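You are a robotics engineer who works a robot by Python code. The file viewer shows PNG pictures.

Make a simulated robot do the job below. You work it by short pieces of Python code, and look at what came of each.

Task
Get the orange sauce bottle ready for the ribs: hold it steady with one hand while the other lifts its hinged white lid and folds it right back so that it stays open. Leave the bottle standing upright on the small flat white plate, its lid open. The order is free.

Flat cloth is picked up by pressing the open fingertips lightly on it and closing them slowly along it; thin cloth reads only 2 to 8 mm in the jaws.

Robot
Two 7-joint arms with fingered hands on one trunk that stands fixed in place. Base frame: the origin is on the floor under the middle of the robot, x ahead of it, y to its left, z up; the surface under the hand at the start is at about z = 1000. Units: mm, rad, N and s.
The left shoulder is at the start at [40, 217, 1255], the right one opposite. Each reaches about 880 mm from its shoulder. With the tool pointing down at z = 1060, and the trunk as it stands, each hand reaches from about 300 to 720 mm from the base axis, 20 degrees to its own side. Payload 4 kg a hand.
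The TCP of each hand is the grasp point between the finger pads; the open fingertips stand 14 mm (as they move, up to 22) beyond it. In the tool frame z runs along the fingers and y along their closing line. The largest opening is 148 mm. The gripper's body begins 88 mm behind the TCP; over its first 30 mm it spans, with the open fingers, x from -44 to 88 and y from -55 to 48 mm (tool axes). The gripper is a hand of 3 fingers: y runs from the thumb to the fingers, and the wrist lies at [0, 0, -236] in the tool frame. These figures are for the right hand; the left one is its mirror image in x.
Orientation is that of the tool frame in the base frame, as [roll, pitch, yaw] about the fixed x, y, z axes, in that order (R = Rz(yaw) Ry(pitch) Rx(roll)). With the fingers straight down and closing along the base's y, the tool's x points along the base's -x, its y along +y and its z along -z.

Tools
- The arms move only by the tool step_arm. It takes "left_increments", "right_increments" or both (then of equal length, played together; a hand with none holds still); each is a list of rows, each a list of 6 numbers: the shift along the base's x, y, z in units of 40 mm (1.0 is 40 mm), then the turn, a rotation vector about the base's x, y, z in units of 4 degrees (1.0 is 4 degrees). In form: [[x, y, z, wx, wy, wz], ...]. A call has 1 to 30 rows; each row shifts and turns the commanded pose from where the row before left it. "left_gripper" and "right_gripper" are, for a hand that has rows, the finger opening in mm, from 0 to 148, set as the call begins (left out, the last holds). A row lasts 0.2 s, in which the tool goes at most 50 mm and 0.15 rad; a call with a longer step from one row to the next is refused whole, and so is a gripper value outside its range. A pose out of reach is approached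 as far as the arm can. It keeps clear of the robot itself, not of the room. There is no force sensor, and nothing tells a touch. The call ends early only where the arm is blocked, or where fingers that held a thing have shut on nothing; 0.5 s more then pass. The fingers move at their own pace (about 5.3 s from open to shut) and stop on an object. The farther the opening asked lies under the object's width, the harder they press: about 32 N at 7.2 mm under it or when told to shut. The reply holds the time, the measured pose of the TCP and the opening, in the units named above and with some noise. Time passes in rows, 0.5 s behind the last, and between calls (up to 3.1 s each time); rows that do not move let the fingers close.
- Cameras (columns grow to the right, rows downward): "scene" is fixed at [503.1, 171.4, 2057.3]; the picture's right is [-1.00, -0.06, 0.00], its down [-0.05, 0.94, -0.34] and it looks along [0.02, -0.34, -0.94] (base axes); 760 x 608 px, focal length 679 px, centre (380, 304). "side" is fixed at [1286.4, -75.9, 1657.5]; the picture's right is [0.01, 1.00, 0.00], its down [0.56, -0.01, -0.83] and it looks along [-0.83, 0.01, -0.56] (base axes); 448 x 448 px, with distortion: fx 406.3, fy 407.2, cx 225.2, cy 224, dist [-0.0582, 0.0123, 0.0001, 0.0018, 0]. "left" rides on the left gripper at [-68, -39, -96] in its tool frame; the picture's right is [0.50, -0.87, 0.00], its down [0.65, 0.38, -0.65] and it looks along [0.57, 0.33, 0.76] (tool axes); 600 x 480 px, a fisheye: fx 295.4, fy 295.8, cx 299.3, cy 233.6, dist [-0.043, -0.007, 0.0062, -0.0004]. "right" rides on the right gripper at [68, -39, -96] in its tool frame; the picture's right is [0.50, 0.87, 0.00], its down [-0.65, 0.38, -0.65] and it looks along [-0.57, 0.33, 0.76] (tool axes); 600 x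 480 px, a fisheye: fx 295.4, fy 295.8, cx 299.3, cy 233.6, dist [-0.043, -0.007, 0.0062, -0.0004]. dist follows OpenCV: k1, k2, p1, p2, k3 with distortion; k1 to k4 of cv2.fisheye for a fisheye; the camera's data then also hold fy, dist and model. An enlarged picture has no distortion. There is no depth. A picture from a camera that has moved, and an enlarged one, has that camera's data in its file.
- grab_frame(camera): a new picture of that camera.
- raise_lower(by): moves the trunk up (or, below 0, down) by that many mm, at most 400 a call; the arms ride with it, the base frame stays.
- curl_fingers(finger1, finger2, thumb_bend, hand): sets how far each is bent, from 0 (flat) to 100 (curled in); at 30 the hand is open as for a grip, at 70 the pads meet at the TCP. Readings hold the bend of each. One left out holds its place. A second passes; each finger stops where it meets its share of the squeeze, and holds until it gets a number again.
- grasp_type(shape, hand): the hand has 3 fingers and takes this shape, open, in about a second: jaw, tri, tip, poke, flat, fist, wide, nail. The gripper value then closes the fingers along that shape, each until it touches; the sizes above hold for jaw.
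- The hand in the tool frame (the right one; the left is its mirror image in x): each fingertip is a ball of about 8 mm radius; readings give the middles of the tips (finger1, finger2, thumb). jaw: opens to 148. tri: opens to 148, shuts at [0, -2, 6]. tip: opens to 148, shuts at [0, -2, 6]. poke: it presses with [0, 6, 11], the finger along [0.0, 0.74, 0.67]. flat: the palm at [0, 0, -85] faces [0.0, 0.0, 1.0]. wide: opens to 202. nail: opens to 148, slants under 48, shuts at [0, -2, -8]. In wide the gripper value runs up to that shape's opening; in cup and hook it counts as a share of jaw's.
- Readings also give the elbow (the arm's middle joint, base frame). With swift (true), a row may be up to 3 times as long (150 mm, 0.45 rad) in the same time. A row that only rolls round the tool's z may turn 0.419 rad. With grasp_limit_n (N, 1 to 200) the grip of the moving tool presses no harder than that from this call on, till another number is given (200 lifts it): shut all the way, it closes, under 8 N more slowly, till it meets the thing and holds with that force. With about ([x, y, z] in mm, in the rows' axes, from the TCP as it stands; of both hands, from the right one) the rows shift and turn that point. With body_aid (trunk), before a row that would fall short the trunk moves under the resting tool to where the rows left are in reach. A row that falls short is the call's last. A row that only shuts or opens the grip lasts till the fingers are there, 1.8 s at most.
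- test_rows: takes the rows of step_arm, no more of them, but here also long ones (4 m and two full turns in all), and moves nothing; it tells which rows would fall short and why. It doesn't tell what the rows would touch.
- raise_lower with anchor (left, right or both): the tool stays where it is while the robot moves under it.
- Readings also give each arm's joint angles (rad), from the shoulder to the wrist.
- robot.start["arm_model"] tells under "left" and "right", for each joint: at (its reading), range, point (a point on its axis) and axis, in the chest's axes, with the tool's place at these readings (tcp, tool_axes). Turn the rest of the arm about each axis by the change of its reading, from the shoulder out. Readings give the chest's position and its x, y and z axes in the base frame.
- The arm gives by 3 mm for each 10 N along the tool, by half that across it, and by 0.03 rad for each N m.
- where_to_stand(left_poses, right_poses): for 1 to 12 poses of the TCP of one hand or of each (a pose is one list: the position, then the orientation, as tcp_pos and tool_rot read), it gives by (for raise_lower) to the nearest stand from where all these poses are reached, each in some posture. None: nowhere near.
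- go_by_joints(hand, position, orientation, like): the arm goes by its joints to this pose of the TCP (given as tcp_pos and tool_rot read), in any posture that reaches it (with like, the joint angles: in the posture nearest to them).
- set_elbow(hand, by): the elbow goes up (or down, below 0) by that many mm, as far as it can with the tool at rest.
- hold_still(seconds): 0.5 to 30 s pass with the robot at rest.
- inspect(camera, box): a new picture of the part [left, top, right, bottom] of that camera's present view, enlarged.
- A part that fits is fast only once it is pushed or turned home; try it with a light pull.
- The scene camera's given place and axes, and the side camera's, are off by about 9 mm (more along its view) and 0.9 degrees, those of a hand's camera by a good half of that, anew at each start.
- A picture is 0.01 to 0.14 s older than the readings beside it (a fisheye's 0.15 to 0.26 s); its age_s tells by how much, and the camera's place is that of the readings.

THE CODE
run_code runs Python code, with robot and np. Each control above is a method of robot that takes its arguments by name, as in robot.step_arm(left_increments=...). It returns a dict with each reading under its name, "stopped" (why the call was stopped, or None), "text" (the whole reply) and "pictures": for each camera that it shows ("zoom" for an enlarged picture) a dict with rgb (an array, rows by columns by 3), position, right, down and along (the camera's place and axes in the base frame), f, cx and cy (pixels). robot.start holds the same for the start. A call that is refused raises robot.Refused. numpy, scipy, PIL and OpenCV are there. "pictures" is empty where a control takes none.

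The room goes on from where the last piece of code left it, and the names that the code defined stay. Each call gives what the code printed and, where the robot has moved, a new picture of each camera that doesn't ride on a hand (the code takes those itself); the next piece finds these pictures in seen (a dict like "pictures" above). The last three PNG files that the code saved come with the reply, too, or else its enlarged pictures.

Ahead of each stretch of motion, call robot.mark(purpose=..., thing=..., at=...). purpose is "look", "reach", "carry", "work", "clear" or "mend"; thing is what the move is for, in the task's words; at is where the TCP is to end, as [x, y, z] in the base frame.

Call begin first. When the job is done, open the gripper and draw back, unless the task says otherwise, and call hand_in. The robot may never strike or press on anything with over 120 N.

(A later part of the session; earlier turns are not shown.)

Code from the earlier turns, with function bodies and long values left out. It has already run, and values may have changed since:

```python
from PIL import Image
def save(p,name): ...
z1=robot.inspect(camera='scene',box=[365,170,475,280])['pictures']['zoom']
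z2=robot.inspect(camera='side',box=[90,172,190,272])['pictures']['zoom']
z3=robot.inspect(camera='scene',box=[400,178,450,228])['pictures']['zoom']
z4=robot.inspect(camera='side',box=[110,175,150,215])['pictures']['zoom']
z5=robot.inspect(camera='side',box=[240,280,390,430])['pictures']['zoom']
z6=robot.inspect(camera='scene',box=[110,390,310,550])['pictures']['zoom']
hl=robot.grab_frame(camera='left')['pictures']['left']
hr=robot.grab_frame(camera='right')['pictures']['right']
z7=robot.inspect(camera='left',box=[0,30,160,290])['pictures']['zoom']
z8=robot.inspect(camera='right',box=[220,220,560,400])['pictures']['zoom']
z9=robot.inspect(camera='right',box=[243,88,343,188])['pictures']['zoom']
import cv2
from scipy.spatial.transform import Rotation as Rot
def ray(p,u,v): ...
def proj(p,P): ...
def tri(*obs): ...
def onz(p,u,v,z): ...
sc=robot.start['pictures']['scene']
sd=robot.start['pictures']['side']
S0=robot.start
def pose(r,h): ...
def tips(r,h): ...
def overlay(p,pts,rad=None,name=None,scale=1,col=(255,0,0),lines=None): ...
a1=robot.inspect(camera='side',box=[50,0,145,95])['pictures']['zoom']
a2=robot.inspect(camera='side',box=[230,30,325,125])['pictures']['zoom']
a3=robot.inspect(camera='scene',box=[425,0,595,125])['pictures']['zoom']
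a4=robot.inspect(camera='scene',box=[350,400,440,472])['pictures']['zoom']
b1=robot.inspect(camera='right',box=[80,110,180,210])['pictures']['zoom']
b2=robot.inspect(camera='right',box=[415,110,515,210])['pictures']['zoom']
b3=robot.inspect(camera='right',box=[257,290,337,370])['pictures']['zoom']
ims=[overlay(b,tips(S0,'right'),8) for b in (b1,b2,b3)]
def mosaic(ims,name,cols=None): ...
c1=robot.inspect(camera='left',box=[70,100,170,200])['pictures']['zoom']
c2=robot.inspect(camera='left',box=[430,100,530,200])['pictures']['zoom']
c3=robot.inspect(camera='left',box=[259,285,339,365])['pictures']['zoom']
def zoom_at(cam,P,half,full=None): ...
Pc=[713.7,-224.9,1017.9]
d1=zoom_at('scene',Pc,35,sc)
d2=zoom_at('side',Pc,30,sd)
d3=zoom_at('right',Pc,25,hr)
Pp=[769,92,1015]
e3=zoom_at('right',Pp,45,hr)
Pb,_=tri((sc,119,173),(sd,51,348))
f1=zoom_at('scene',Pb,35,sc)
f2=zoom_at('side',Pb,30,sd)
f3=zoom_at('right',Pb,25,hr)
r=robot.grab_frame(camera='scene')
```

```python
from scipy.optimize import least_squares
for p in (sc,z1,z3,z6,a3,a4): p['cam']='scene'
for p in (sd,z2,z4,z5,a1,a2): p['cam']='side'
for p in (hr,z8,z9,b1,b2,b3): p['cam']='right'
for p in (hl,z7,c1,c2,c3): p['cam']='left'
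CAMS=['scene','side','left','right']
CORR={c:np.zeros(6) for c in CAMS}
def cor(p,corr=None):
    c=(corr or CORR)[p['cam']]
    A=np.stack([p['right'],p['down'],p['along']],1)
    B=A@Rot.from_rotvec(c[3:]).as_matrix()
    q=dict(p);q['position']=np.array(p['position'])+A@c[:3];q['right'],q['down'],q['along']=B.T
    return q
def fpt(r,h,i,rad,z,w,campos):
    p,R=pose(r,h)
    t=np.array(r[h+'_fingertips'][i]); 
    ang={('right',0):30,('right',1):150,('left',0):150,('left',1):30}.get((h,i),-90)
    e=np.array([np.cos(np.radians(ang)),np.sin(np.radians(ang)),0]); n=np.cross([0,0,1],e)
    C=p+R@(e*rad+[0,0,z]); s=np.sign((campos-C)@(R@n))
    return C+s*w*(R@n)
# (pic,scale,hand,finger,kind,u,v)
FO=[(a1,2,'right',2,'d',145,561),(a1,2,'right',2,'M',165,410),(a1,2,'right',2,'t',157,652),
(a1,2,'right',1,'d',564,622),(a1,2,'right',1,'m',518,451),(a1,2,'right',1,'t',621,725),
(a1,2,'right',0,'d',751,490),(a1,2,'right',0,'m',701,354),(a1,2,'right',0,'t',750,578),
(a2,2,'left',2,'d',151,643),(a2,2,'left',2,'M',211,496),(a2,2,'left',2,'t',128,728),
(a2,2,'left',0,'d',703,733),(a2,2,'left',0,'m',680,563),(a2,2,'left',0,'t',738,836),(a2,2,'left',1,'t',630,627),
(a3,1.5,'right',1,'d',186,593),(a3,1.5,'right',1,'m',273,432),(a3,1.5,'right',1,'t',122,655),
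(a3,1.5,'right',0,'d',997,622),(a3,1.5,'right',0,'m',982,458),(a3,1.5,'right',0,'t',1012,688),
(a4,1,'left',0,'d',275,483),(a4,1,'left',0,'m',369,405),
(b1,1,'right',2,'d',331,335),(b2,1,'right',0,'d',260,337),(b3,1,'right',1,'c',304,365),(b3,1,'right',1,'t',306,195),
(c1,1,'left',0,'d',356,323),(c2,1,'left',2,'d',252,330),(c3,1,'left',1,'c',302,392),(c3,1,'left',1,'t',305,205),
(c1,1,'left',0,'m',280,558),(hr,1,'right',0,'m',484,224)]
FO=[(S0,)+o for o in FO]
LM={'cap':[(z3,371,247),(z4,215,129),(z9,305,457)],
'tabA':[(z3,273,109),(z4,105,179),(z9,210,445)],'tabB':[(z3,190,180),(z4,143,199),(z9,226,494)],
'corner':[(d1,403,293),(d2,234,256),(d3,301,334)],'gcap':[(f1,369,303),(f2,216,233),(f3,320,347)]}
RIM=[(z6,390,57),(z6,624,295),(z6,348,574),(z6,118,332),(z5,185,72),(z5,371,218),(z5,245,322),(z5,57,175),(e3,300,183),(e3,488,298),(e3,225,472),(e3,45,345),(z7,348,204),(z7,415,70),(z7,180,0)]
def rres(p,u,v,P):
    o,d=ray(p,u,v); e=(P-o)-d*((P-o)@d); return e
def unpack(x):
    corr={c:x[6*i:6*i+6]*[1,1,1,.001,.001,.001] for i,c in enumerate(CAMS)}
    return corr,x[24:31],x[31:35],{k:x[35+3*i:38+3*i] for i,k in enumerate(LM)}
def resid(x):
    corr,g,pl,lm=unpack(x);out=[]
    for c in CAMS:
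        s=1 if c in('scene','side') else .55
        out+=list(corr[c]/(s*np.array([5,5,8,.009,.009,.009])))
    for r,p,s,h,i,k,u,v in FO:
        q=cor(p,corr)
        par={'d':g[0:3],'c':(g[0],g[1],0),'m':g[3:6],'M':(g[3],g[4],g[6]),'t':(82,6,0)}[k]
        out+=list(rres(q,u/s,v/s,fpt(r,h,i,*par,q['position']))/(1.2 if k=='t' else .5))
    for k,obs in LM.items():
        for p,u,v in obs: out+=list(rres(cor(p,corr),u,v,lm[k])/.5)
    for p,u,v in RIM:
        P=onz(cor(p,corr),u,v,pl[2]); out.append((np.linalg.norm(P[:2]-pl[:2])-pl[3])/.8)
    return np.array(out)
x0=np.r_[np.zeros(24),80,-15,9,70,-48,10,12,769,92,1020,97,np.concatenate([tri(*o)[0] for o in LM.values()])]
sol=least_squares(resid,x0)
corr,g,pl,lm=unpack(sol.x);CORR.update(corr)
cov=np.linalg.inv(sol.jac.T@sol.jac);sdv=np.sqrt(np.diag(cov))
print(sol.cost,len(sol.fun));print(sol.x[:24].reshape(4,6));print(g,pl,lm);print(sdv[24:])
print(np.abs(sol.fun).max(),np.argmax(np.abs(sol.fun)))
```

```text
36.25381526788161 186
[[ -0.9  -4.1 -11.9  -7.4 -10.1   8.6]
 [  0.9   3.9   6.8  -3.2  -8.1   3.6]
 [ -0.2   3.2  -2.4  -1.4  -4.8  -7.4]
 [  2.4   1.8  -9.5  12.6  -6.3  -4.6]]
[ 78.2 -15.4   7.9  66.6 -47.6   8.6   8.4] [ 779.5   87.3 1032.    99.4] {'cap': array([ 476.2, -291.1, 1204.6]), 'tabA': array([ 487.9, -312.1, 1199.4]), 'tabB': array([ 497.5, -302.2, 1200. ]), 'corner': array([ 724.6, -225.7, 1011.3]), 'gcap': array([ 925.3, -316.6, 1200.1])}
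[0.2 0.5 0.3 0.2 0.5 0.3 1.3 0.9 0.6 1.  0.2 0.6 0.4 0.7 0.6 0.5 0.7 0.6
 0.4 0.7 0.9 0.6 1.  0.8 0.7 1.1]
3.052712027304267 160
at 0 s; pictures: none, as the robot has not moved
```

```python
BC=lm['cap'].copy()
tm=(lm['tabA']+lm['tabB'])/2
print(np.degrees(np.arctan2(*(tm-BC)[1::-1])),np.linalg.norm((tm-BC)[:2]),np.linalg.norm(lm['tabA']-lm['tabB']),np.degrees(np.arctan2(*(lm['tabB']-lm['tabA'])[1::-1])))
th=np.radians(-44.2)
T=np.array([np.cos(th),np.sin(th),0]);Wd=np.array([-np.sin(th),np.cos(th),0]);Z=np.array([0,0,1.])
def ring(z,a,b,n=2,N=72,C=None):
    t=np.linspace(0,2*np.pi,N+1);c,s=np.cos(t),np.sin(t)
    C=BC if C is None else C
    return np.array([C[0],C[1],z])+np.outer(a*np.sign(c)*abs(c)**(2/n),Wd)+np.outer(b*np.sign(s)*abs(s)**(2/n),T)
prof=[(1002,36,22),(1010,39,24),(1040,39,24),(1075,35,22),(1110,39,24),(1130,39,24),(1155,29,21)]
L=[ring(z,a,b,2.6) for z,a,b in prof]+[ring(z,18.7,18.7) for z in (1203,1195.5,1183)]
mosaic([overlay(cor(z1),None,lines=L),overlay(cor(z2),None,lines=L,scale=1.35),overlay(cor(z9),None,lines=L),overlay(cor(z4),None,lines=L,scale=1.35)],'m1.png',2)
```

```text
-44.13193628948136 22.964778053156827 13.773792388693419 45.64136088250726
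at 0 s; pictures: m1.png
```

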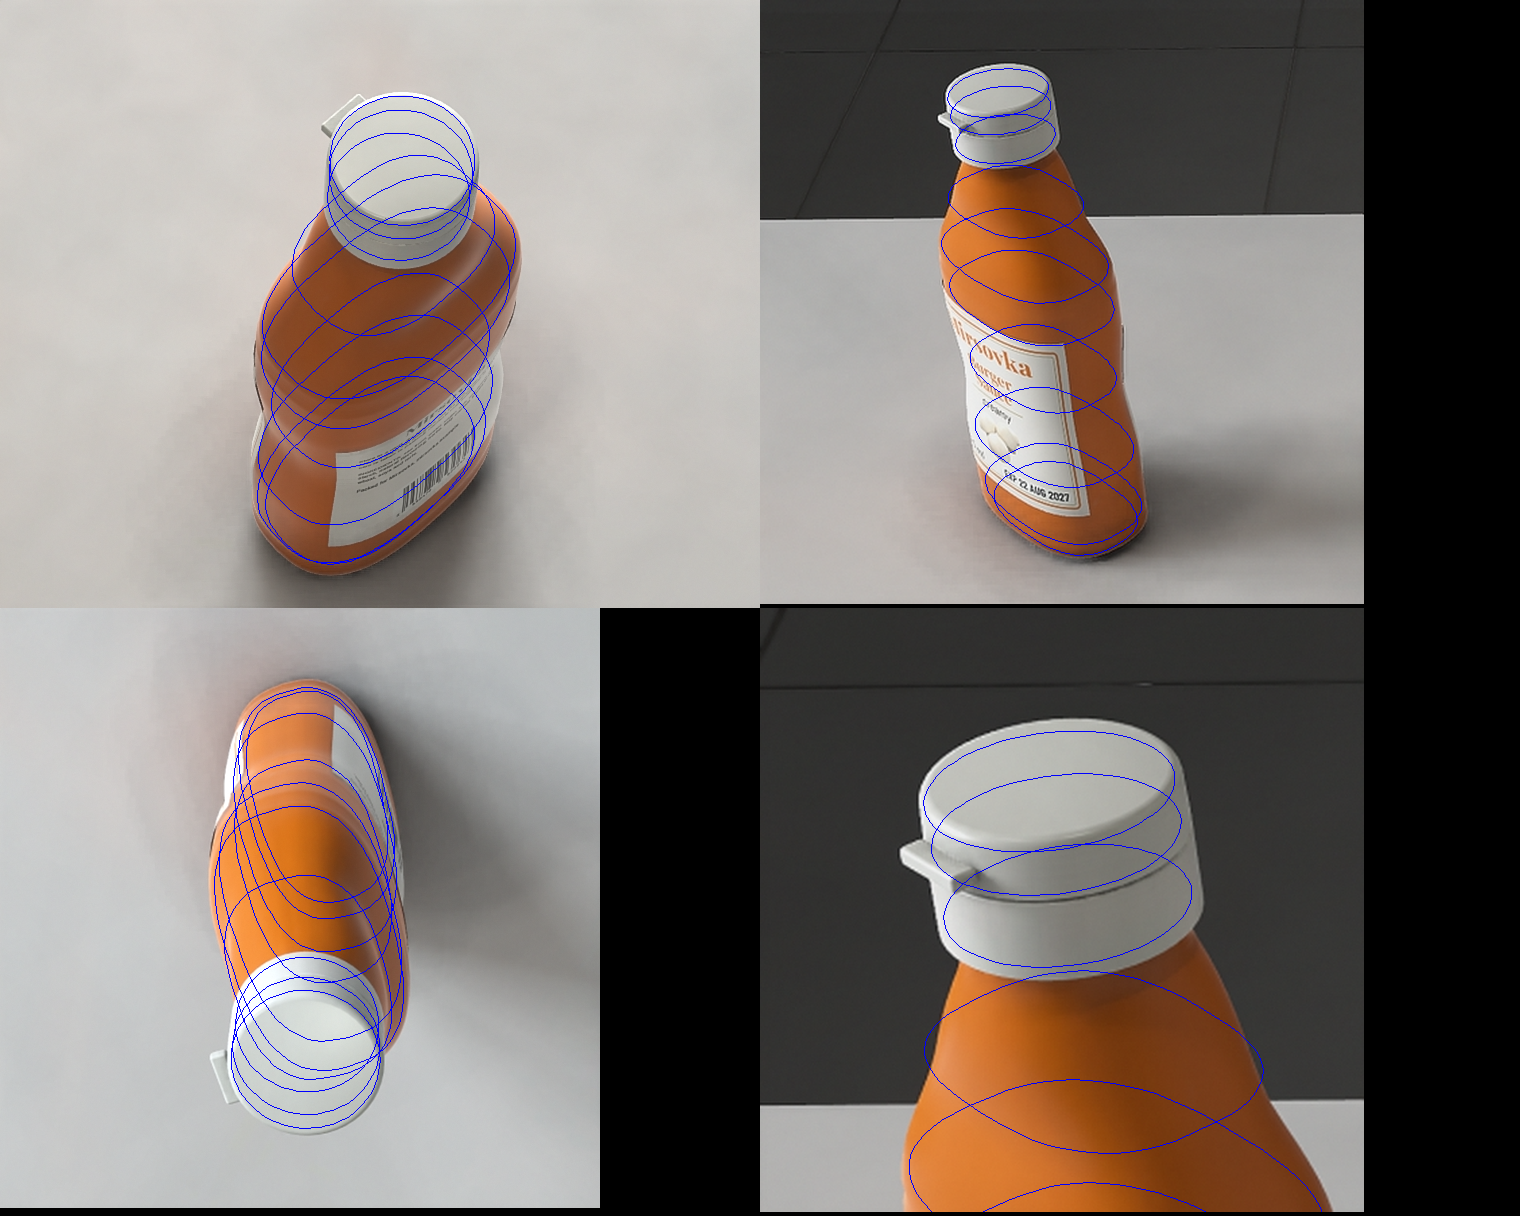

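```python
def capmodel(C,Rc=19.8,rt=23.6,wt=7.0,zs=-9.6,zb=-23,t0=-8.2,t1=-5.0):
    L=[ring(C[2]+z,Rc,Rc,C=C) for z in (-1.5,zs,zb)]+[ring(C[2],Rc-1.7,Rc-1.7,C=C)]
    for z in (t0,t1):
        L.append(np.array([C+T*a+Wd*b+Z*z for a,b in ((18.5,-wt),(rt,-wt),(rt,wt),(18.5,wt))]))
    return L
L=capmodel(BC)
z10=zoom_at('right',BC-[0,0,8],25,hr)
mosaic([overlay(cor(z3),None,lines=L,scale=1.2),overlay(cor(z4),None,lines=L,scale=2).crop((0,0,896,730)),overlay(cor(z10),None,lines=L,scale=1.2),overlay(cor(z4),None,scale=4).crop((300,400,1196,1130))],'m1.png',2)
```

```text
at 0 s; pictures: m1.png
```

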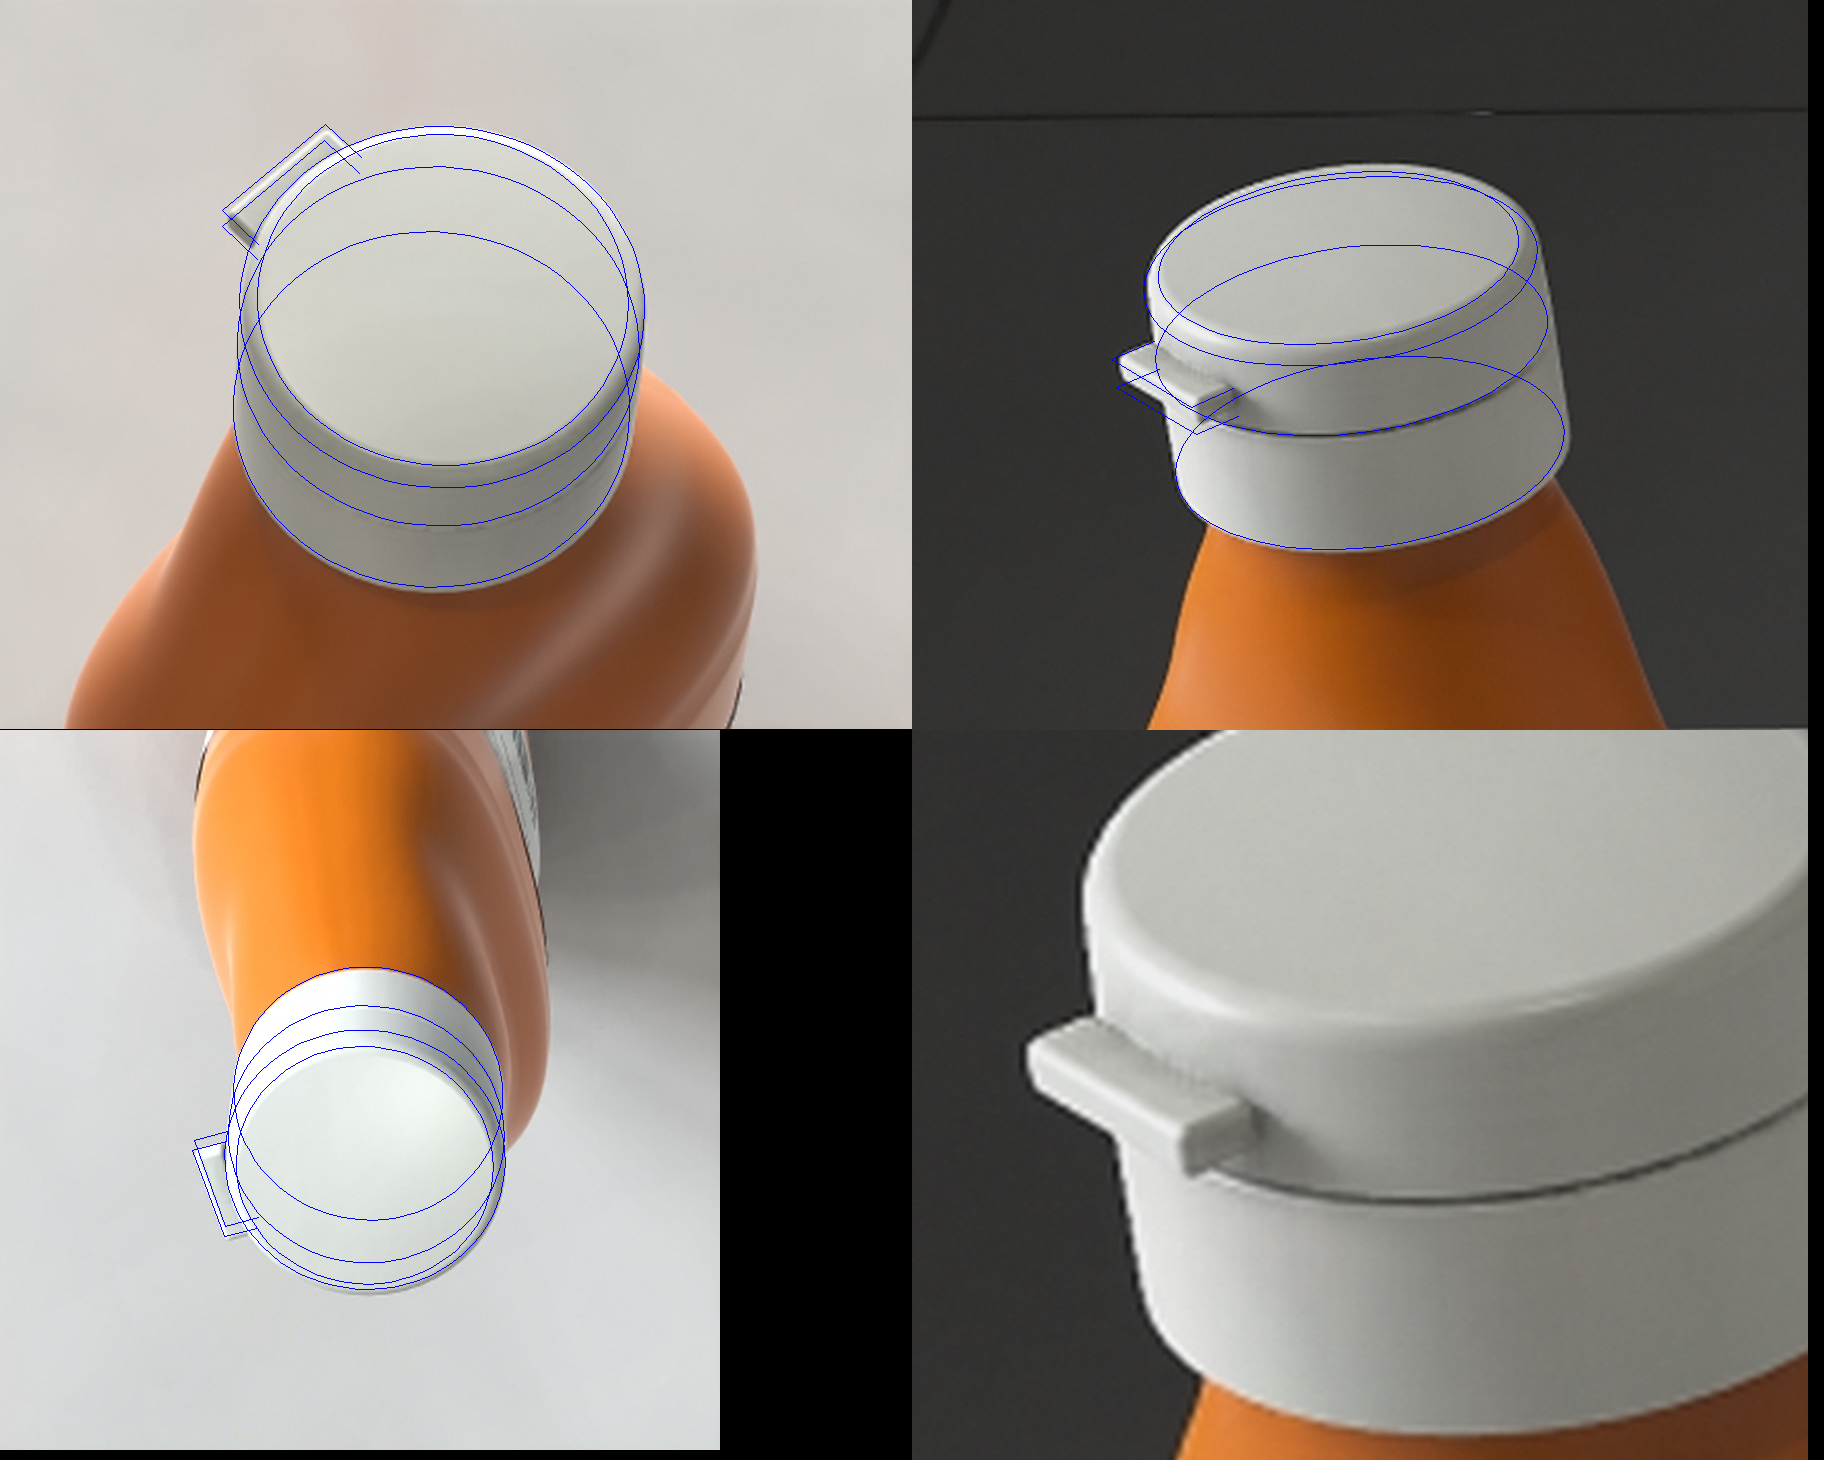

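```python
BC[2]=1204.8
def sil(p,rect):
    im=np.asarray(p['rgb']).astype(np.uint8)
    hsv=cv2.cvtColor(im,cv2.COLOR_RGB2HSV)
    m=((hsv[...,1]>95)&(hsv[...,0]<25)&(hsv[...,2]>60)).astype(np.uint8)
    m=cv2.morphologyEx(m,cv2.MORPH_OPEN,np.ones((3,3),np.uint8))
    cs,_=cv2.findContours(m,cv2.RETR_EXTERNAL,cv2.CHAIN_APPROX_NONE)
    c=max(cs,key=cv2.contourArea)[:,0].astype(float)+.5
    keep=np.zeros(len(c),bool)
    for x0,y0,x1,y1 in rect: keep|=(c[:,0]>x0)&(c[:,0]<x1)&(c[:,1]>y0)&(c[:,1]<y1)
    return c[keep][::4]
SIL=[(z1,sil(z1,[(240,215,320,335),(485,188,530,295),(240,490,320,590),(320,555,400,590)])),
(z2,sil(z2,[(120,125,152,200),(222,115,300,200),(262,200,300,400),(170,388,262,420)])),
(z9,sil(z9,[(240,60,345,92),(200,255,232,385),(392,350,420,435)]))]
SIL[0]=(z1,np.r_[SIL[0][1],[[253,365],[262,408],[251,450],[503,378],[501,345],[498,420]]])
SIL[1]=(z2,np.r_[SIL[1][1],[[143,245],[152,275],[154,310],[159,345]]])
SIL[2]=(z9,np.r_[SIL[2][1],[[224,165],[224,192],[232,125],[404,270]]])
zk=np.array([1002,1008,1025,1045,1060,1075,1090,1105,1120,1130,1140,1150,1165,1181.])
def body(x,zz):
    return np.interp(zz,zk,x[:14]),np.interp(zz,zk,x[14:28]),x[28]
zz=np.linspace(1002,1181,180)
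RAYS=[ray(cor(p),u,v) for p,c in SIL for u,v in c]
PTS=np.array([o+np.outer((zz-o[2])/d[2],d) for o,d in RAYS])-BC
def rs(x):
    a,b,n=body(x,zz)
    w=PTS@Wd;t=PTS@T
    f=((abs(w)/a)**n+(abs(t)/b)**n)**(1/n)
    dd=(np.hypot(w,t)*(1-1/f)).min(1)
    return np.r_[dd,np.diff(x[:14],2)*.25,np.diff(x[14:28],2)*.5,(x[14:24]/x[:10]-np.mean(x[14:24]/x[:10]))*30]
x0=np.r_[38,41,41,41,39,37,39,41,41,40,36,31,25,19,23,26,26,26,25,24,25,26,26,25,24,22,20,19,2.6]
s2=least_squares(rs,x0,loss='soft_l1',f_scale=.5)
print(np.c_[zk,s2.x[:14],s2.x[14:28]],s2.x[28],np.std(s2.fun))
# plate well
for p,pts in ((z6,[(390,174),(522,300),(245,310),(365,455)]),(z5,[(125,190),(300,235),(195,136),(232,279)]),(e3,[(143,322),(381,295),(275,234),(240,386)])):
    for z in (1012,1016,1020):
        P=np.array([onz(cor(p),u,v,z) for u,v in pts]); print(p['cam'],z,np.linalg.norm(P[:,:2]-pl[:2],axis=1))
print('board side',onz(cor(d3),450,397,1011.3),[onz(cor(d3),450,372,z) for z in (998,1000,1002)])
print('table edge',onz(cor(sc),550,40,1000),onz(cor(sc),561,370,1000))
```

```text
code13:28: RuntimeWarning: invalid value encountered in power
  f=((abs(w)/a)**n+(abs(t)/b)**n)**(1/n)
[[1002.    38.    23.5]
 [1008.    40.7   27.5]
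 [1025.    41.3   26.6]
 [1045.    41.4   26.2]
 [1060.    38.4   24.4]
 [1075.    37.6   23.9]
 [1090.    39.4   25. ]
 [1105.    40.9   25.6]
 [1120.    41.    25.5]
 [1130.    40.1   25.2]
 [1140.    36.1   22.6]
 [1150.    30.4   20.3]
 [1165.    22.8   18.9]
 [1181.    14.8   17.5]] 2.432844128957986 0.7972900040443385
scene 1012 [54.6 55.4 55.9 55.4]
scene 1016 [54.  56.2 54.7 55.5]
scene 1020 [53.4 57.  53.5 55.6]
side 1012 [53.8 60.4 57.8 56.8]
side 1016 [53.9 60.5 54.3 59.5]
side 1020 [54.1 60.7 50.8 62.2]
right 1012 [53.6 55.4 47.9 58.6]
right 1016 [53.6 54.6 52.2 53.6]
right 1020 [54.  54.3 56.4 48.6]
board side [ 723.  -172.7 1011.3] [array([ 723.7, -172.9,  998. ]), array([ 722.3, -173.6, 1000. ]), array([ 720.8, -174.3, 1002. ])]
table edge [ 238.6 -753.  1000. ] [ 240.  -101.8 1000. ]
at 0 s; pictures: none, as the robot has not moved
```

```python
robot.mark(purpose='reach',thing='hinged white lid',at=[float(x) for x in BC+T*30-Z*12])
r=robot.grasp_type(shape='poke',hand='right')
print(r['text'])
S1=r
g1=robot.inspect(camera='side',box=[50,0,145,95])['pictures']['zoom'];g1['cam']='side'
g2=robot.inspect(camera='scene',box=[425,0,595,125])['pictures']['zoom'];g2['cam']='scene'
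g3=robot.grab_frame(camera='right')['pictures']['right'];g3['cam']='right'
g4=zoom_at('right',tips(r,'right')[2],70,g3)
mosaic([overlay(cor(g1),tips(r,'right'),8,scale=1.5),overlay(cor(g2),tips(r,'right'),8),overlay(cor(g3),tips(r,'right'),8),overlay(cor(g4),tips(r,'right'),8)],'m1.png',2)
```

```text
t: 1.6
left_tcp_pos: [450.3, 49.2, 1381.1]
left_tool_rot: [3.141, -0.001, 3.141]
left_opening: 148.1
left_shape: jaw
left_bend: [30.0, 30.0, 30.0]
left_fingertips: [[-71.1, 40.8, 6.8], [70.7, 41.6, 5.5], [-0.2, -81.5, 5.5]]
left_joint angles: [2.416, 0.197, -1.794, 1.183, -1.656, 2.342, -1.436]
left_elbow: [286.7, 258.7, 1523.8]
right_tcp_pos: [395.1, -328.5, 1451.6]
right_tool_rot: [3.139, 0.001, 3.14]
right_opening: 0.1
right_shape: poke
right_bend: [78.0, 77.0, 94.0]
right_fingertips: [[15.2, 7.2, -31.4], [-16.4, 8.7, -30.3], [0.2, 5.0, 5.2]]
right_joint angles: [-0.312, 2.557, 0.777, 1.196, -1.855, 2.695, 0.817]
right_elbow: [156.7, -401.4, 1548.5]
trunk travel left (down, up): [-425.0, 81.0]
chest position: [4.8, -2.3, 1253.4]
chest axes: [[1.0, 0.0, -0.0038], [0.0, 1.0, 0.0011], [0.0038, -0.0011, 1.0]]
at 2 s; pictures: scene, side, m1.png
```

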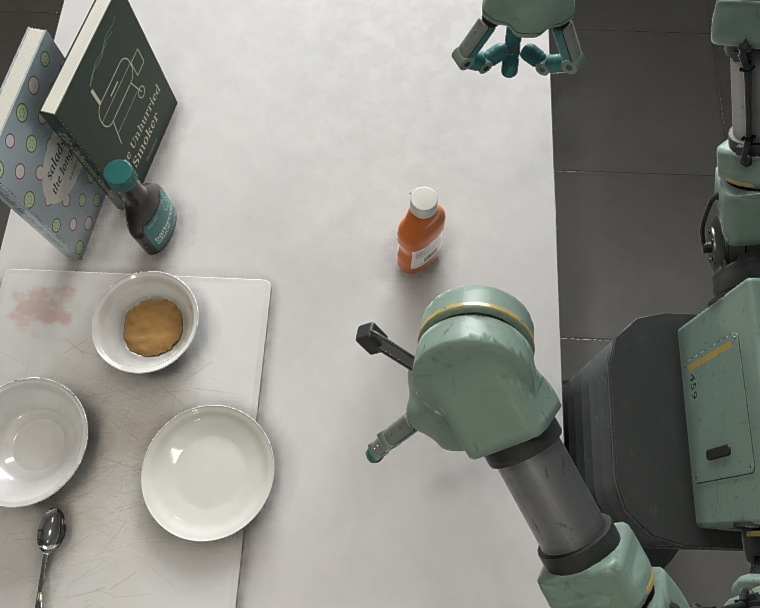

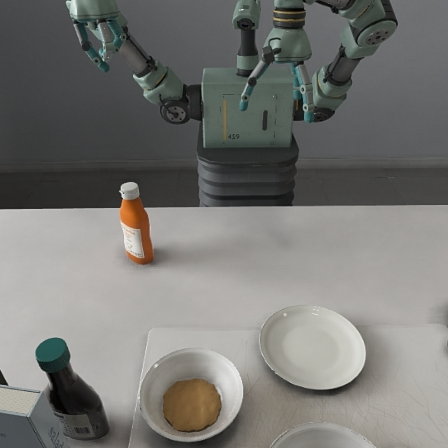

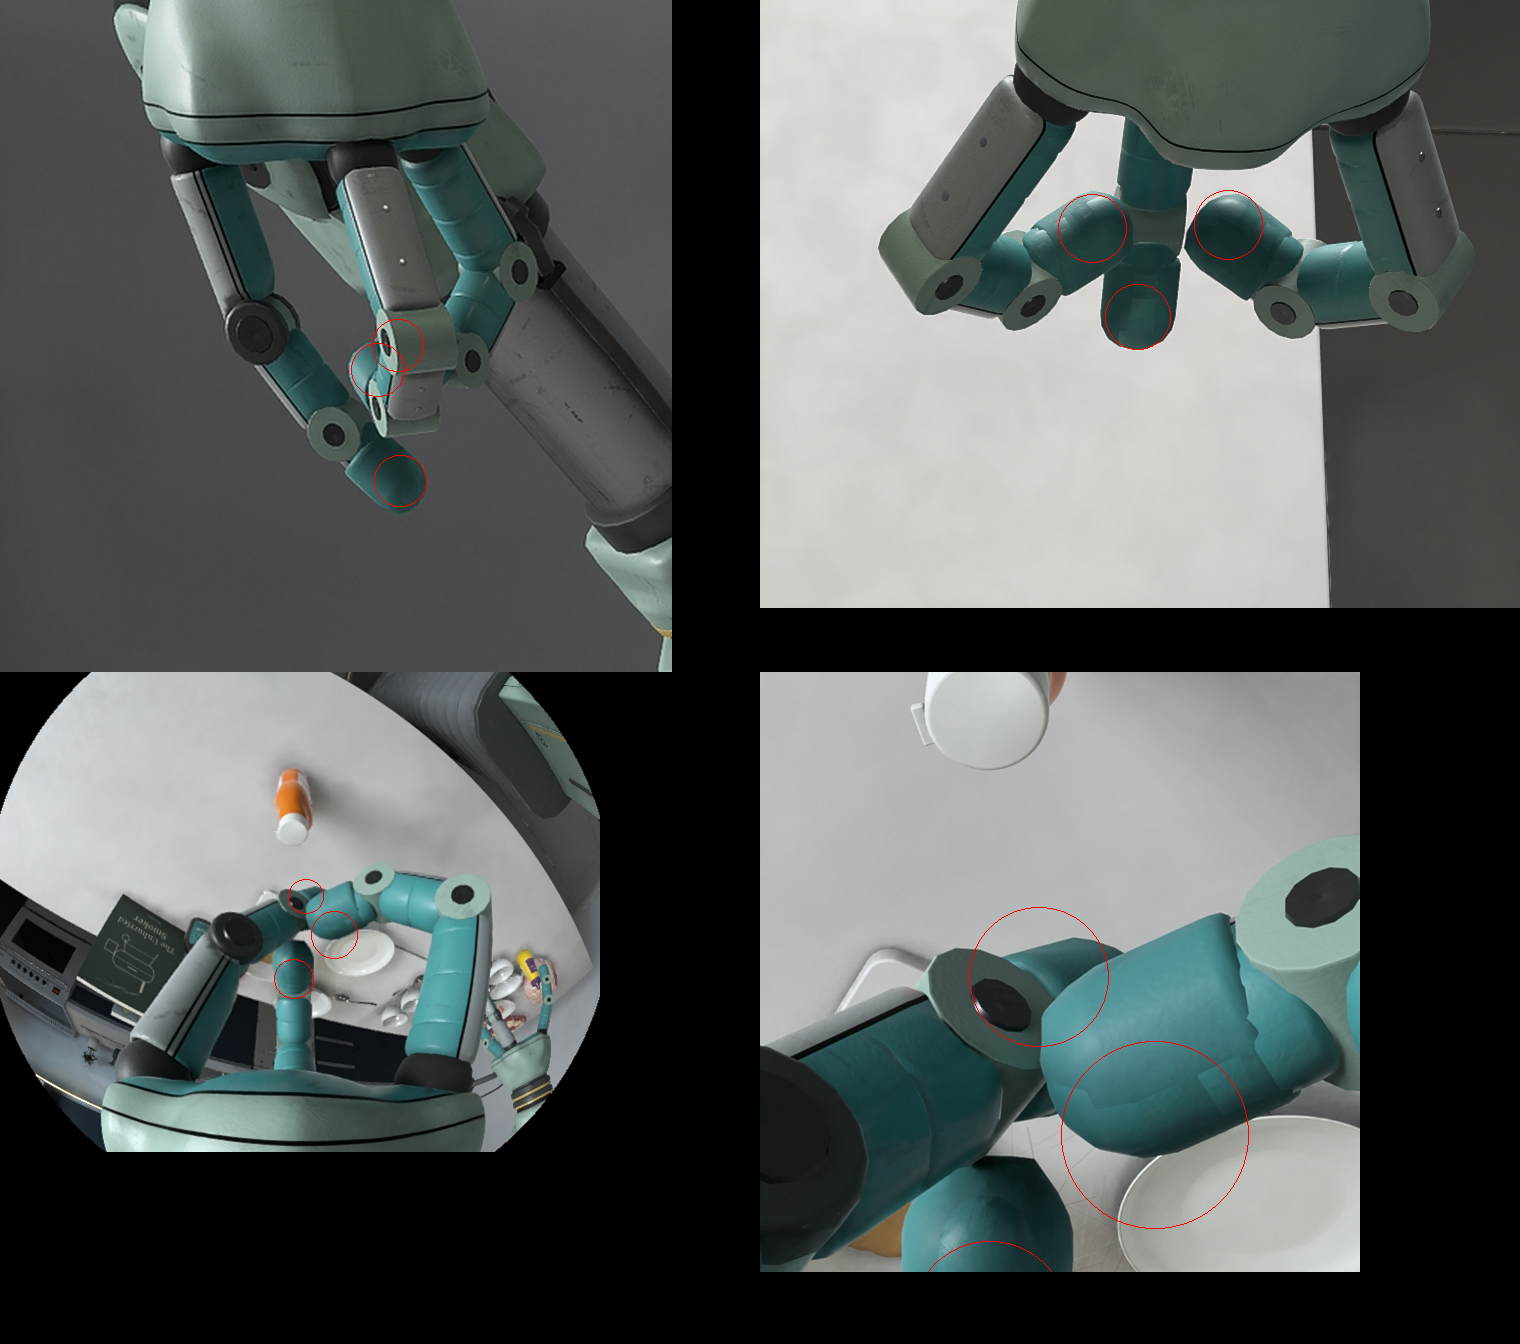

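```python
from scipy.spatial.transform import Slerp
from math import comb
def onplane(p,u,v,P0,n):
    o,d=ray(p,u,v);return o+d*((P0-o)@n)/(d@n)
p,R=pose(S1,'right')
for uv in ((334,434),(252,334),(404,513),(346,472)):
    print((onplane(cor(g1),uv[0]/1.5,uv[1]/1.5,p+R@[-8,0,0],R[:,0])-p)@R)
def bez(P,t):
    P=np.array(P,float);n=len(P)-1
    return sum(comb(n,i)*np.outer((1-t)**(n-i)*t**i,P[i]) for i in range(n+1))
def ease(N,k=3):
    w=np.minimum(np.minimum(np.arange(1,N+1),np.arange(N,0,-1)),k).astype(float)
    return np.r_[0,np.cumsum(w)/w.sum()]
def rows_of(Ps,Rs):
    return [list(map(float,np.r_[(Ps[i+1]-Ps[i])/40,np.degrees(Rot.from_matrix(Rs[i+1]@Rs[i].T).as_rotvec())/4])) for i in range(len(Ps)-1)]
def slerp(R0,R1,t):
    return Slerp([0,1],Rot.from_matrix([R0,R1]))(np.clip(t,0,1)).as_matrix()
RL=np.stack([-Z,Wd,T],1)
G=np.array([BC[0],BC[1],1077])+17.3*Wd
def Rright(tilt):
    a=np.radians(tilt);z=-T*np.sin(a)-Z*np.cos(a);y=-T*np.cos(a)+Z*np.sin(a)
    return np.stack([np.cross(y,z),y,z],1)
RR=Rright(27)
TIP=np.array([0.2,5.0,5.2])
N=20;t=ease(N)
pl0,Rl0=pose(S1,'left');pr0,Rr0=pose(S1,'right')
pre=G-65*T+18*Z
PL=bez([pl0,pl0+[0,-70,-100],pre-60*T+25*Z,pre],t);RLs=slerp(Rl0,RL,t/0.9)
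stand=BC+T*50-Z*12-RR@TIP
PR=bez([pr0,pr0+[50,-10,-40],stand+T*25+Z*50,stand],t);RRs=slerp(Rr0,RR,t/0.9)
rowsL=rows_of(PL,RLs);rowsR=rows_of(PR,RRs)
print(np.linalg.norm(np.array(rowsL)[:,:3],axis=1)*40,np.linalg.norm(np.array(rowsL)[:,3:],axis=1)*4)
print(np.c_[PL,PL-236*RLs[:,:,2]])
print(robot.test_rows(left_increments=rowsL+rows_of([pre,G],[RL,RL]),right_increments=rowsR+[[0]*6])['text'])
```

```text
[ -8.  -10.5 -10.6]
[ -8.  -29.6 -39.2]
[-8.   6.7 12.8]
[-8.  -9.   0.5]
[ 6.9 14.4 23.1 24.5 25.7 26.6 27.2 27.4 27.3 27.  26.2 25.2 23.9 22.3
 20.4 18.3 16.  13.7  8.   3.7] [2.  4.  6.1 6.1 6.1 6.1 6.1 6.1 6.1 6.1 6.1 6.1 6.1 6.1 6.1 6.1 6.1 1.2
 0.  0. ]
[[ 450.3   49.2 1381.1  450.5   49.1 1617.1]
 [ 450.2   45.2 1375.5  443.3   48.  1611.4]
 [ 449.8   36.6 1363.9  428.6   45.7 1598.8]
 [ 448.6   22.4 1345.8  406.5   41.4 1577.2]
 [ 446.7    6.9 1326.9  384.5   36.3 1552.7]
 [ 444.3   -9.9 1307.5  363.    30.5 1525.4]
 [ 441.5  -27.5 1287.8  342.4   24.1 1495.7]
 [ 438.5  -45.9 1268.   323.    17.3 1463.9]
 [ 435.5  -64.7 1248.3  305.2   10.2 1430.3]
 [ 432.5  -83.7 1228.9  289.3    2.7 1395.3]
 [ 429.8 -102.7 1209.9  275.5   -4.8 1359.3]
 [ 427.6 -121.4 1191.7  264.2  -12.4 1322.6]
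 [ 425.8 -139.6 1174.3  255.6  -19.9 1285.6]
 [ 424.8 -157.1 1158.1  250.   -27.2 1248.9]
 [ 424.6 -173.6 1143.1  247.4  -34.1 1212.8]
 [ 425.4 -189.  1129.7  248.2  -40.7 1177.7]
 [ 427.4 -202.8 1117.9  252.4  -46.6 1144.1]
 [ 430.6 -215.  1108.1  260.3  -51.8 1112.4]
 [ 435.3 -225.3 1100.4  266.2  -60.8 1100.4]
 [ 439.4 -231.  1096.5  270.2  -66.4 1096.5]
 [ 441.7 -233.4 1095.   272.5  -68.9 1095. ]]
left hand would fall short: row 12, 13, 14, 15, 16, 17, 18, 19, 20, 21 (row 12: joint 5 at its end (1 is at the shoulder); short by 8.0 mm and 0.035 rad; another posture of the arm reaches the last pose; with body_aid the robot looks for a place from which the rows are in reach)
left fingertips at the last pose, as now bent (base frame): [[519.0, -252.0, 1149.0], [520.0, -253.0, 1007.0], [434.0, -340.0, 1078.0]]
right fingertips at the last pose, as now bent (base frame): [[509.0, -345.0, 1227.0], [530.0, -322.0, 1226.0], [510.0, -325.0, 1193.0]]
at 2 s; pictures: scene, side
```

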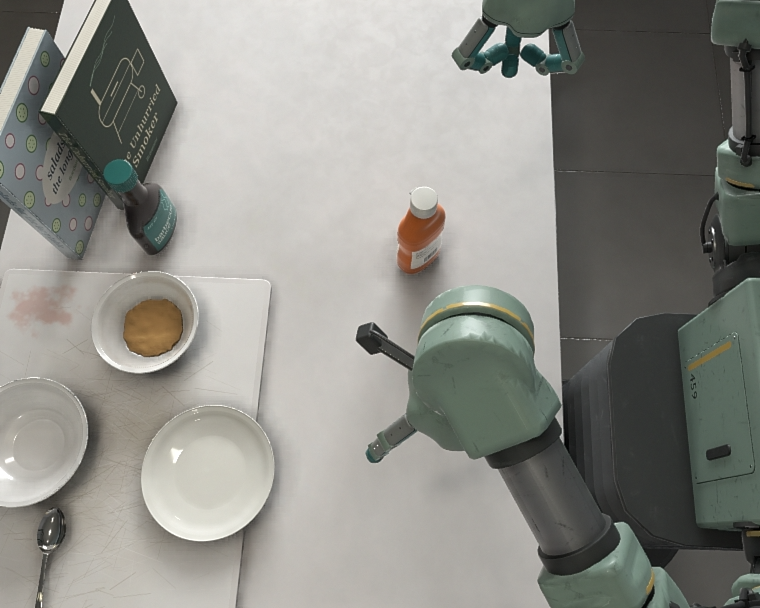

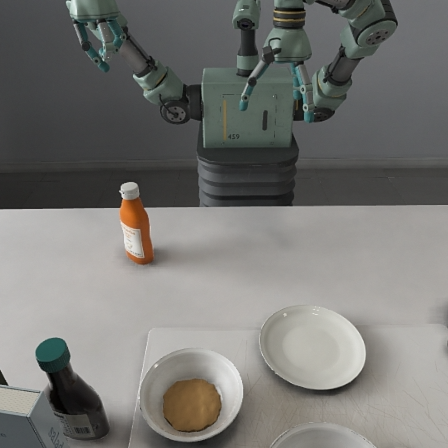

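```python
AM=robot.start['arm_model']
CH=np.array(S1['chest position']);CA=np.array(S1['chest axes']).T
def fk(h,q,full=False):
    m=AM[h];R=np.eye(3);p=np.zeros(3);pts=[];axs=[]
    for i in range(7):
        a=np.array(m['axis'][i]);a=a/np.linalg.norm(a);c=np.array(m['point'][i])
        pts.append(CH+CA@(R@c+p));axs.append(CA@R@a)
        Ri=Rot.from_rotvec(a*(q[i]-m['at'][i])).as_matrix()
        p=R@(c-Ri@c)+p;R=R@Ri
    P=CH+CA@(R@np.array(m['tcp'])+p);Rt=CA@R@np.array(m['tool_axes']).T
    return (P,Rt,np.array(pts),np.array(axs)) if full else (P,Rt)
print(fk('left',S1['left_joint angles']))
def ik(h,P,R,q0,lim=True,it=100):
    q=np.array(q0,float);rg=np.array(AM[h]['range'])
    for k in range(it):
        p,Rt,pts,ax=fk(h,q,True)
        e=np.r_[(P-p)/300,Rot.from_matrix(R@Rt.T).as_rotvec()]
        if np.linalg.norm(e)<1e-4:break
        J=np.r_[np.cross(ax,p-pts).T/300,ax.T]
        dq=J.T@np.linalg.solve(J@J.T+1e-4*np.eye(6),e)
        q+=dq*min(1,.3/abs(dq).max())
        if lim:q=np.clip(q,rg[:,0],rg[:,1])
    return q,np.linalg.norm(e)
np.set_printoptions(precision=2,suppress=True,linewidth=150)
q=S1['left_joint angles']
for P_,R_ in zip(PL,RLs):
    q,e=ik('left',P_,R_,q,False);print(q,fk('left',q,True)[2][3].round())
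rng=np.random.default_rng(0);rg=np.array(AM['left']['range'])
sols=[]
for k in range(60):
    q,e=ik('left',G,RL,rng.uniform(rg[:,0],rg[:,1]))
    if e<1e-3: sols.append(np.r_[q,fk('left',q,True)[2][3].round()])
sols=np.array(sols);print(sols[np.argsort(sols[:,-1])])
```

```text
(array([ 445.4,   49.3, 1382.8]), array([[-1., -0.,  0.],
       [-0.,  1.,  0.],
       [-0.,  0., -1.]]))
[ 2.41  0.19 -1.8   1.16 -1.66  2.34 -1.46] [ 289.  255. 1521.]
[ 2.39  0.21 -1.76  1.22 -1.66  2.29 -1.38] [ 291.  263. 1517.]
[ 2.36  0.24 -1.69  1.33 -1.67  2.18 -1.26] [ 297.  275. 1509.]
[ 2.32  0.28 -1.61  1.48 -1.69  2.04 -1.09] [ 305.  289. 1497.]
[ 2.27  0.31 -1.55  1.63 -1.74  1.91 -0.93] [ 313.  298. 1485.]
[ 2.23  0.32 -1.51  1.76 -1.81  1.8  -0.79] [ 321.  302. 1473.]
[ 2.19  0.32 -1.5   1.89 -1.9   1.7  -0.65] [ 330.  301. 1462.]
[ 2.15  0.3  -1.5   2.   -2.02  1.62 -0.51] [ 338.  296. 1452.]
[ 2.12  0.28 -1.53  2.1  -2.17  1.57 -0.37] [ 347.  286. 1442.]
[ 2.09  0.24 -1.57  2.19 -2.34  1.54 -0.23] [ 355.  271. 1433.]
[ 2.06  0.18 -1.64  2.26 -2.55  1.54 -0.11] [ 363.  252. 1424.]
[ 2.03  0.12 -1.72  2.3  -2.77  1.57 -0.01] [ 370.  230. 1413.]
[ 2.    0.05 -1.82  2.32 -2.99  1.63  0.07] [ 376.  204. 1401.]
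[ 1.97 -0.03 -1.92  2.32 -3.22  1.7   0.13] [ 380.  178. 1387.]
[ 1.94 -0.1  -2.03  2.3  -3.43  1.77  0.16] [ 381.  152. 1372.]
[ 1.9  -0.17 -2.13  2.26 -3.63  1.85  0.17] [ 382.  129. 1355.]
[ 1.86 -0.23 -2.23  2.19 -3.81  1.91  0.18] [ 381.  109. 1337.]
[ 1.81 -0.28 -2.31  2.12 -3.97  1.97  0.17] [ 380.   94. 1318.]
[ 1.79 -0.3  -2.33  2.06 -3.98  1.94  0.18] [ 380.   89. 1307.]
[ 1.77 -0.3  -2.33  2.03 -3.97  1.92  0.2 ] [ 380.   87. 1303.]
[ 1.77 -0.3  -2.33  2.02 -3.97  1.9   0.2 ] [ 380.   86. 1301.]
[[   0.28   -0.37   -0.78    1.73    2.83    0.72   -1.71  152.     63.    940.  ]
 [   0.25   -0.4    -0.75    1.73    0.1    -0.71    1.71  142.     54.    941.  ]
 [   0.25   -0.4    -0.75    1.73    0.1    -0.71    1.71  142.     54.    941.  ]
 [   0.46   -0.23   -0.98    1.73   -0.11   -0.8     2.3   211.    109.    948.  ]
 [   0.46   -0.23   -0.98    1.73   -0.11   -0.8     2.3   211.    109.    948.  ]
 [   0.54   -0.18   -1.07    1.73   -0.15   -0.84    2.48  235.    124.    958.  ]
 [   0.73   -0.1    -1.27    1.73    2.43    0.97   -0.81  286.    149.    991.  ]
 [   0.81   -0.08   -1.36    1.73   -0.2    -1.03    3.    307.    157.   1010.  ]
 [   0.81   -0.08   -1.36    1.73   -0.2    -1.03    3.    307.    157.   1010.  ]
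 [   0.81   -0.08   -1.36    1.73   -0.2    -1.03    3.    307.    157.   1010.  ]
 [   0.81   -0.08   -1.36    1.73   -0.2    -1.03    3.    307.    157.   1010.  ]
 [   0.99   -0.06   -1.55    1.73   -0.16   -1.15   -3.    343.    163.   1054.  ]
 [   1.03   -0.06   -1.6     1.73   -0.15   -1.19   -2.92  351.    163.   1068.  ]
 [   1.21   -0.08   -1.79    1.73    2.33    1.31   -0.24  375.    156.   1119.  ]
 [   1.31   -0.11   -1.9     1.73   -0.03   -1.38   -2.49  385.    146.   1152.  ]
 [   1.41   -0.15   -2.01    1.73    0.04   -1.45   -2.32  391.    133.   1186.  ]
 [   1.55   -0.23   -2.16    1.73    0.13   -1.53   -2.09  390.    108.   1231.  ]
 [   1.56   -0.24   -2.17    1.73    2.38    1.54    0.17  389.    105.   1234.  ]
 [   1.66   -0.31   -2.28    1.73    0.22   -1.59   -1.9   382.     83.   1265.  ]
 [   1.72   -0.37   -2.35    1.73    2.45    1.63    0.39  373.     65.   1284.  ]]
at 2 s; pictures: none, as the robot has not moved
```

```python
q0=np.array(S1['left_joint angles'])
def RLh(deg):
    a=np.radians(deg);z=np.array([np.cos(a),np.sin(a),0]);return np.stack([-Z,np.cross(z,-Z),z],1)
for seed in ([1.31,-0.11,-1.9,1.73,-0.03,-1.38,-2.49],[1.21,-0.08,-1.79,1.73,2.33,1.31,-0.24]):
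    q1,e=ik('left',pre,RL,seed);print('target',q1,e)
    for s in np.linspace(0,1,11):
        P_,R_,pts,_=fk('left',q0+s*(q1-q0),True);print(P_.round(),'z',R_[:,2],'x',R_[:,0],'elb',pts[3].round(),'wr',pts[5].round())
    q=q1
    Gp=np.array([pl[0],pl[1],1093])+17.3*RLh(-15)[:,1]
    for s in np.linspace(0,1,6):
        q,e=ik('left',G+s*(Gp-G),RLh(-44+29*s),q,False);print(q,fk('left',q,True)[2][3].round())
```

```text
target [ 1.28 -0.01 -1.87  2.02  0.05 -1.59 -2.54] 7.128569141265916e-08
[ 445.   49. 1383.] z [ 0.  0. -1.] x [-1. -0. -0.] elb [ 287.  258. 1522.] wr [ 445.   49. 1619.]
[ 481.   -0. 1318.] z [ 0.05 -0.11 -0.99] x [-0.92  0.38 -0.09] elb [ 316.  251. 1493.] wr [ 470.   25. 1552.]
[ 493.  -66. 1259.] z [ 0.04 -0.29 -0.95] x [-0.73  0.64 -0.23] elb [ 342.  243. 1460.] wr [ 483.    3. 1484.]
[ 483. -137. 1214.] z [-0.01 -0.51 -0.86] x [-0.53  0.73 -0.43] elb [ 364.  235. 1425.] wr [ 485.  -16. 1416.]
[ 463. -202. 1188.] z [-0.06 -0.72 -0.69] x [-0.38  0.66 -0.65] elb [ 382.  228. 1387.] wr [ 477.  -33. 1351.]
[ 444. -252. 1178.] z [-0.06 -0.88 -0.48] x [-0.3   0.47 -0.83] elb [ 395.  220. 1347.] wr [ 459.  -46. 1291.]
[ 434. -284. 1175.] z [ 0.01 -0.97 -0.26] x [-0.26  0.25 -0.93] elb [ 403.  212. 1306.] wr [ 432.  -57. 1236.]
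[ 435. -296. 1170.] z [ 0.16 -0.98 -0.08] x [-0.22  0.04 -0.97] elb [ 406.  205. 1264.] wr [ 399.  -64. 1188.]
[ 442. -289. 1154.] z [ 0.35 -0.94  0.02] x [-0.16 -0.08 -0.98] elb [ 405.  197. 1222.] wr [ 360.  -69. 1149.]
[ 447. -267. 1127.] z [ 0.55 -0.83  0.04] x [-0.08 -0.1  -0.99] elb [ 398.  189. 1181.] wr [ 317.  -70. 1117.]
[ 442. -233. 1095.] z [ 0.72 -0.7  -0.  ] x [ 0.  0. -1.] elb [ 387.  182. 1141.] wr [ 273.  -69. 1095.]
[ 1.31 -0.11 -1.9   1.73 -0.02 -1.38 -2.49] [ 385.  146. 1152.]
[ 1.35  0.06 -1.9   1.78 -0.04 -1.36 -2.46] [ 395.  208. 1164.]
[ 1.39  0.21 -1.9   1.77 -0.07 -1.29 -2.42] [ 395.  263. 1178.]
[ 1.43  0.33 -1.92  1.7  -0.12 -1.19 -2.37] [ 390.  307. 1193.]
[ 1.46  0.41 -1.94  1.56 -0.18 -1.05 -2.32] [ 383.  335. 1204.]
[ 1.47  0.44 -1.95  1.34 -0.26 -0.89 -2.26] [ 379.  347. 1209.]
target [ 1.22  0.   -1.81  2.02  2.25  1.54 -0.4 ] 1.1566947959131915e-07
[ 445.   49. 1383.] z [ 0.  0. -1.] x [-1. -0. -0.] elb [ 287.  258. 1522.] wr [ 445.   49. 1619.]
[ 378.   -1. 1336.] z [-0.39 -0.11 -0.91] x [-0.92  0.11  0.38] elb [ 317.  251. 1491.] wr [ 471.   25. 1551.]
[ 310.  -36. 1329.] z [-0.74 -0.17 -0.65] x [-0.67  0.19  0.72] elb [ 344.  244. 1457.] wr [ 485.    4. 1482.]
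[ 263.  -60. 1355.] z [-0.95 -0.19 -0.25] x [-0.29  0.24  0.93] elb [ 367.  237. 1419.] wr [ 487.  -15. 1413.]
[ 253.  -77. 1398.] z [-0.96 -0.19  0.21] x [0.16 0.24 0.96] elb [ 384.  230. 1379.] wr [ 478.  -31. 1348.]
[ 282.  -93. 1434.] z [-0.75 -0.2   0.63] x [0.59 0.2  0.78] elb [ 397.  223. 1337.] wr [ 460.  -45. 1287.]
[ 343. -113. 1442.] z [-0.38 -0.24  0.89] x [0.9  0.12 0.42] elb [ 404.  216. 1293.] wr [ 433.  -55. 1232.]
[ 413. -140. 1408.] z [ 0.06 -0.33  0.94] x [ 1.    0.03 -0.05] elb [ 407.  209. 1250.] wr [ 399.  -63. 1185.]
[ 467. -173. 1328.] z [ 0.46 -0.44  0.77] x [ 0.85 -0.03 -0.52] elb [ 403.  201. 1206.] wr [ 360.  -68. 1146.]
[ 481. -206. 1217.] z [ 0.7  -0.58  0.42] x [ 0.49 -0.05 -0.87] elb [ 394.  194. 1163.] wr [ 317.  -70. 1116.]
[ 442. -233. 1095.] z [ 0.72 -0.7  -0.  ] x [ 0.  0. -1.] elb [ 380.  187. 1121.] wr [ 273.  -69. 1095.]
[ 1.21 -0.09 -1.8   1.73  2.33  1.32 -0.23] [ 376.  155. 1122.]
[ 1.25  0.08 -1.78  1.78  2.34  1.29 -0.19] [ 386.  217. 1132.]
[ 1.28  0.24 -1.76  1.77  2.36  1.22 -0.12] [ 385.  272. 1144.]
[ 1.3   0.36 -1.74  1.7   2.39  1.11 -0.03] [ 379.  316. 1156.]
[ 1.32  0.44 -1.71  1.56  2.42  0.97  0.08] [ 371.  345. 1165.]
[ 1.33  0.48 -1.68  1.34  2.43  0.8   0.21] [ 368.  356. 1170.]
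at 2 s; pictures: none, as the robot has not moved
```

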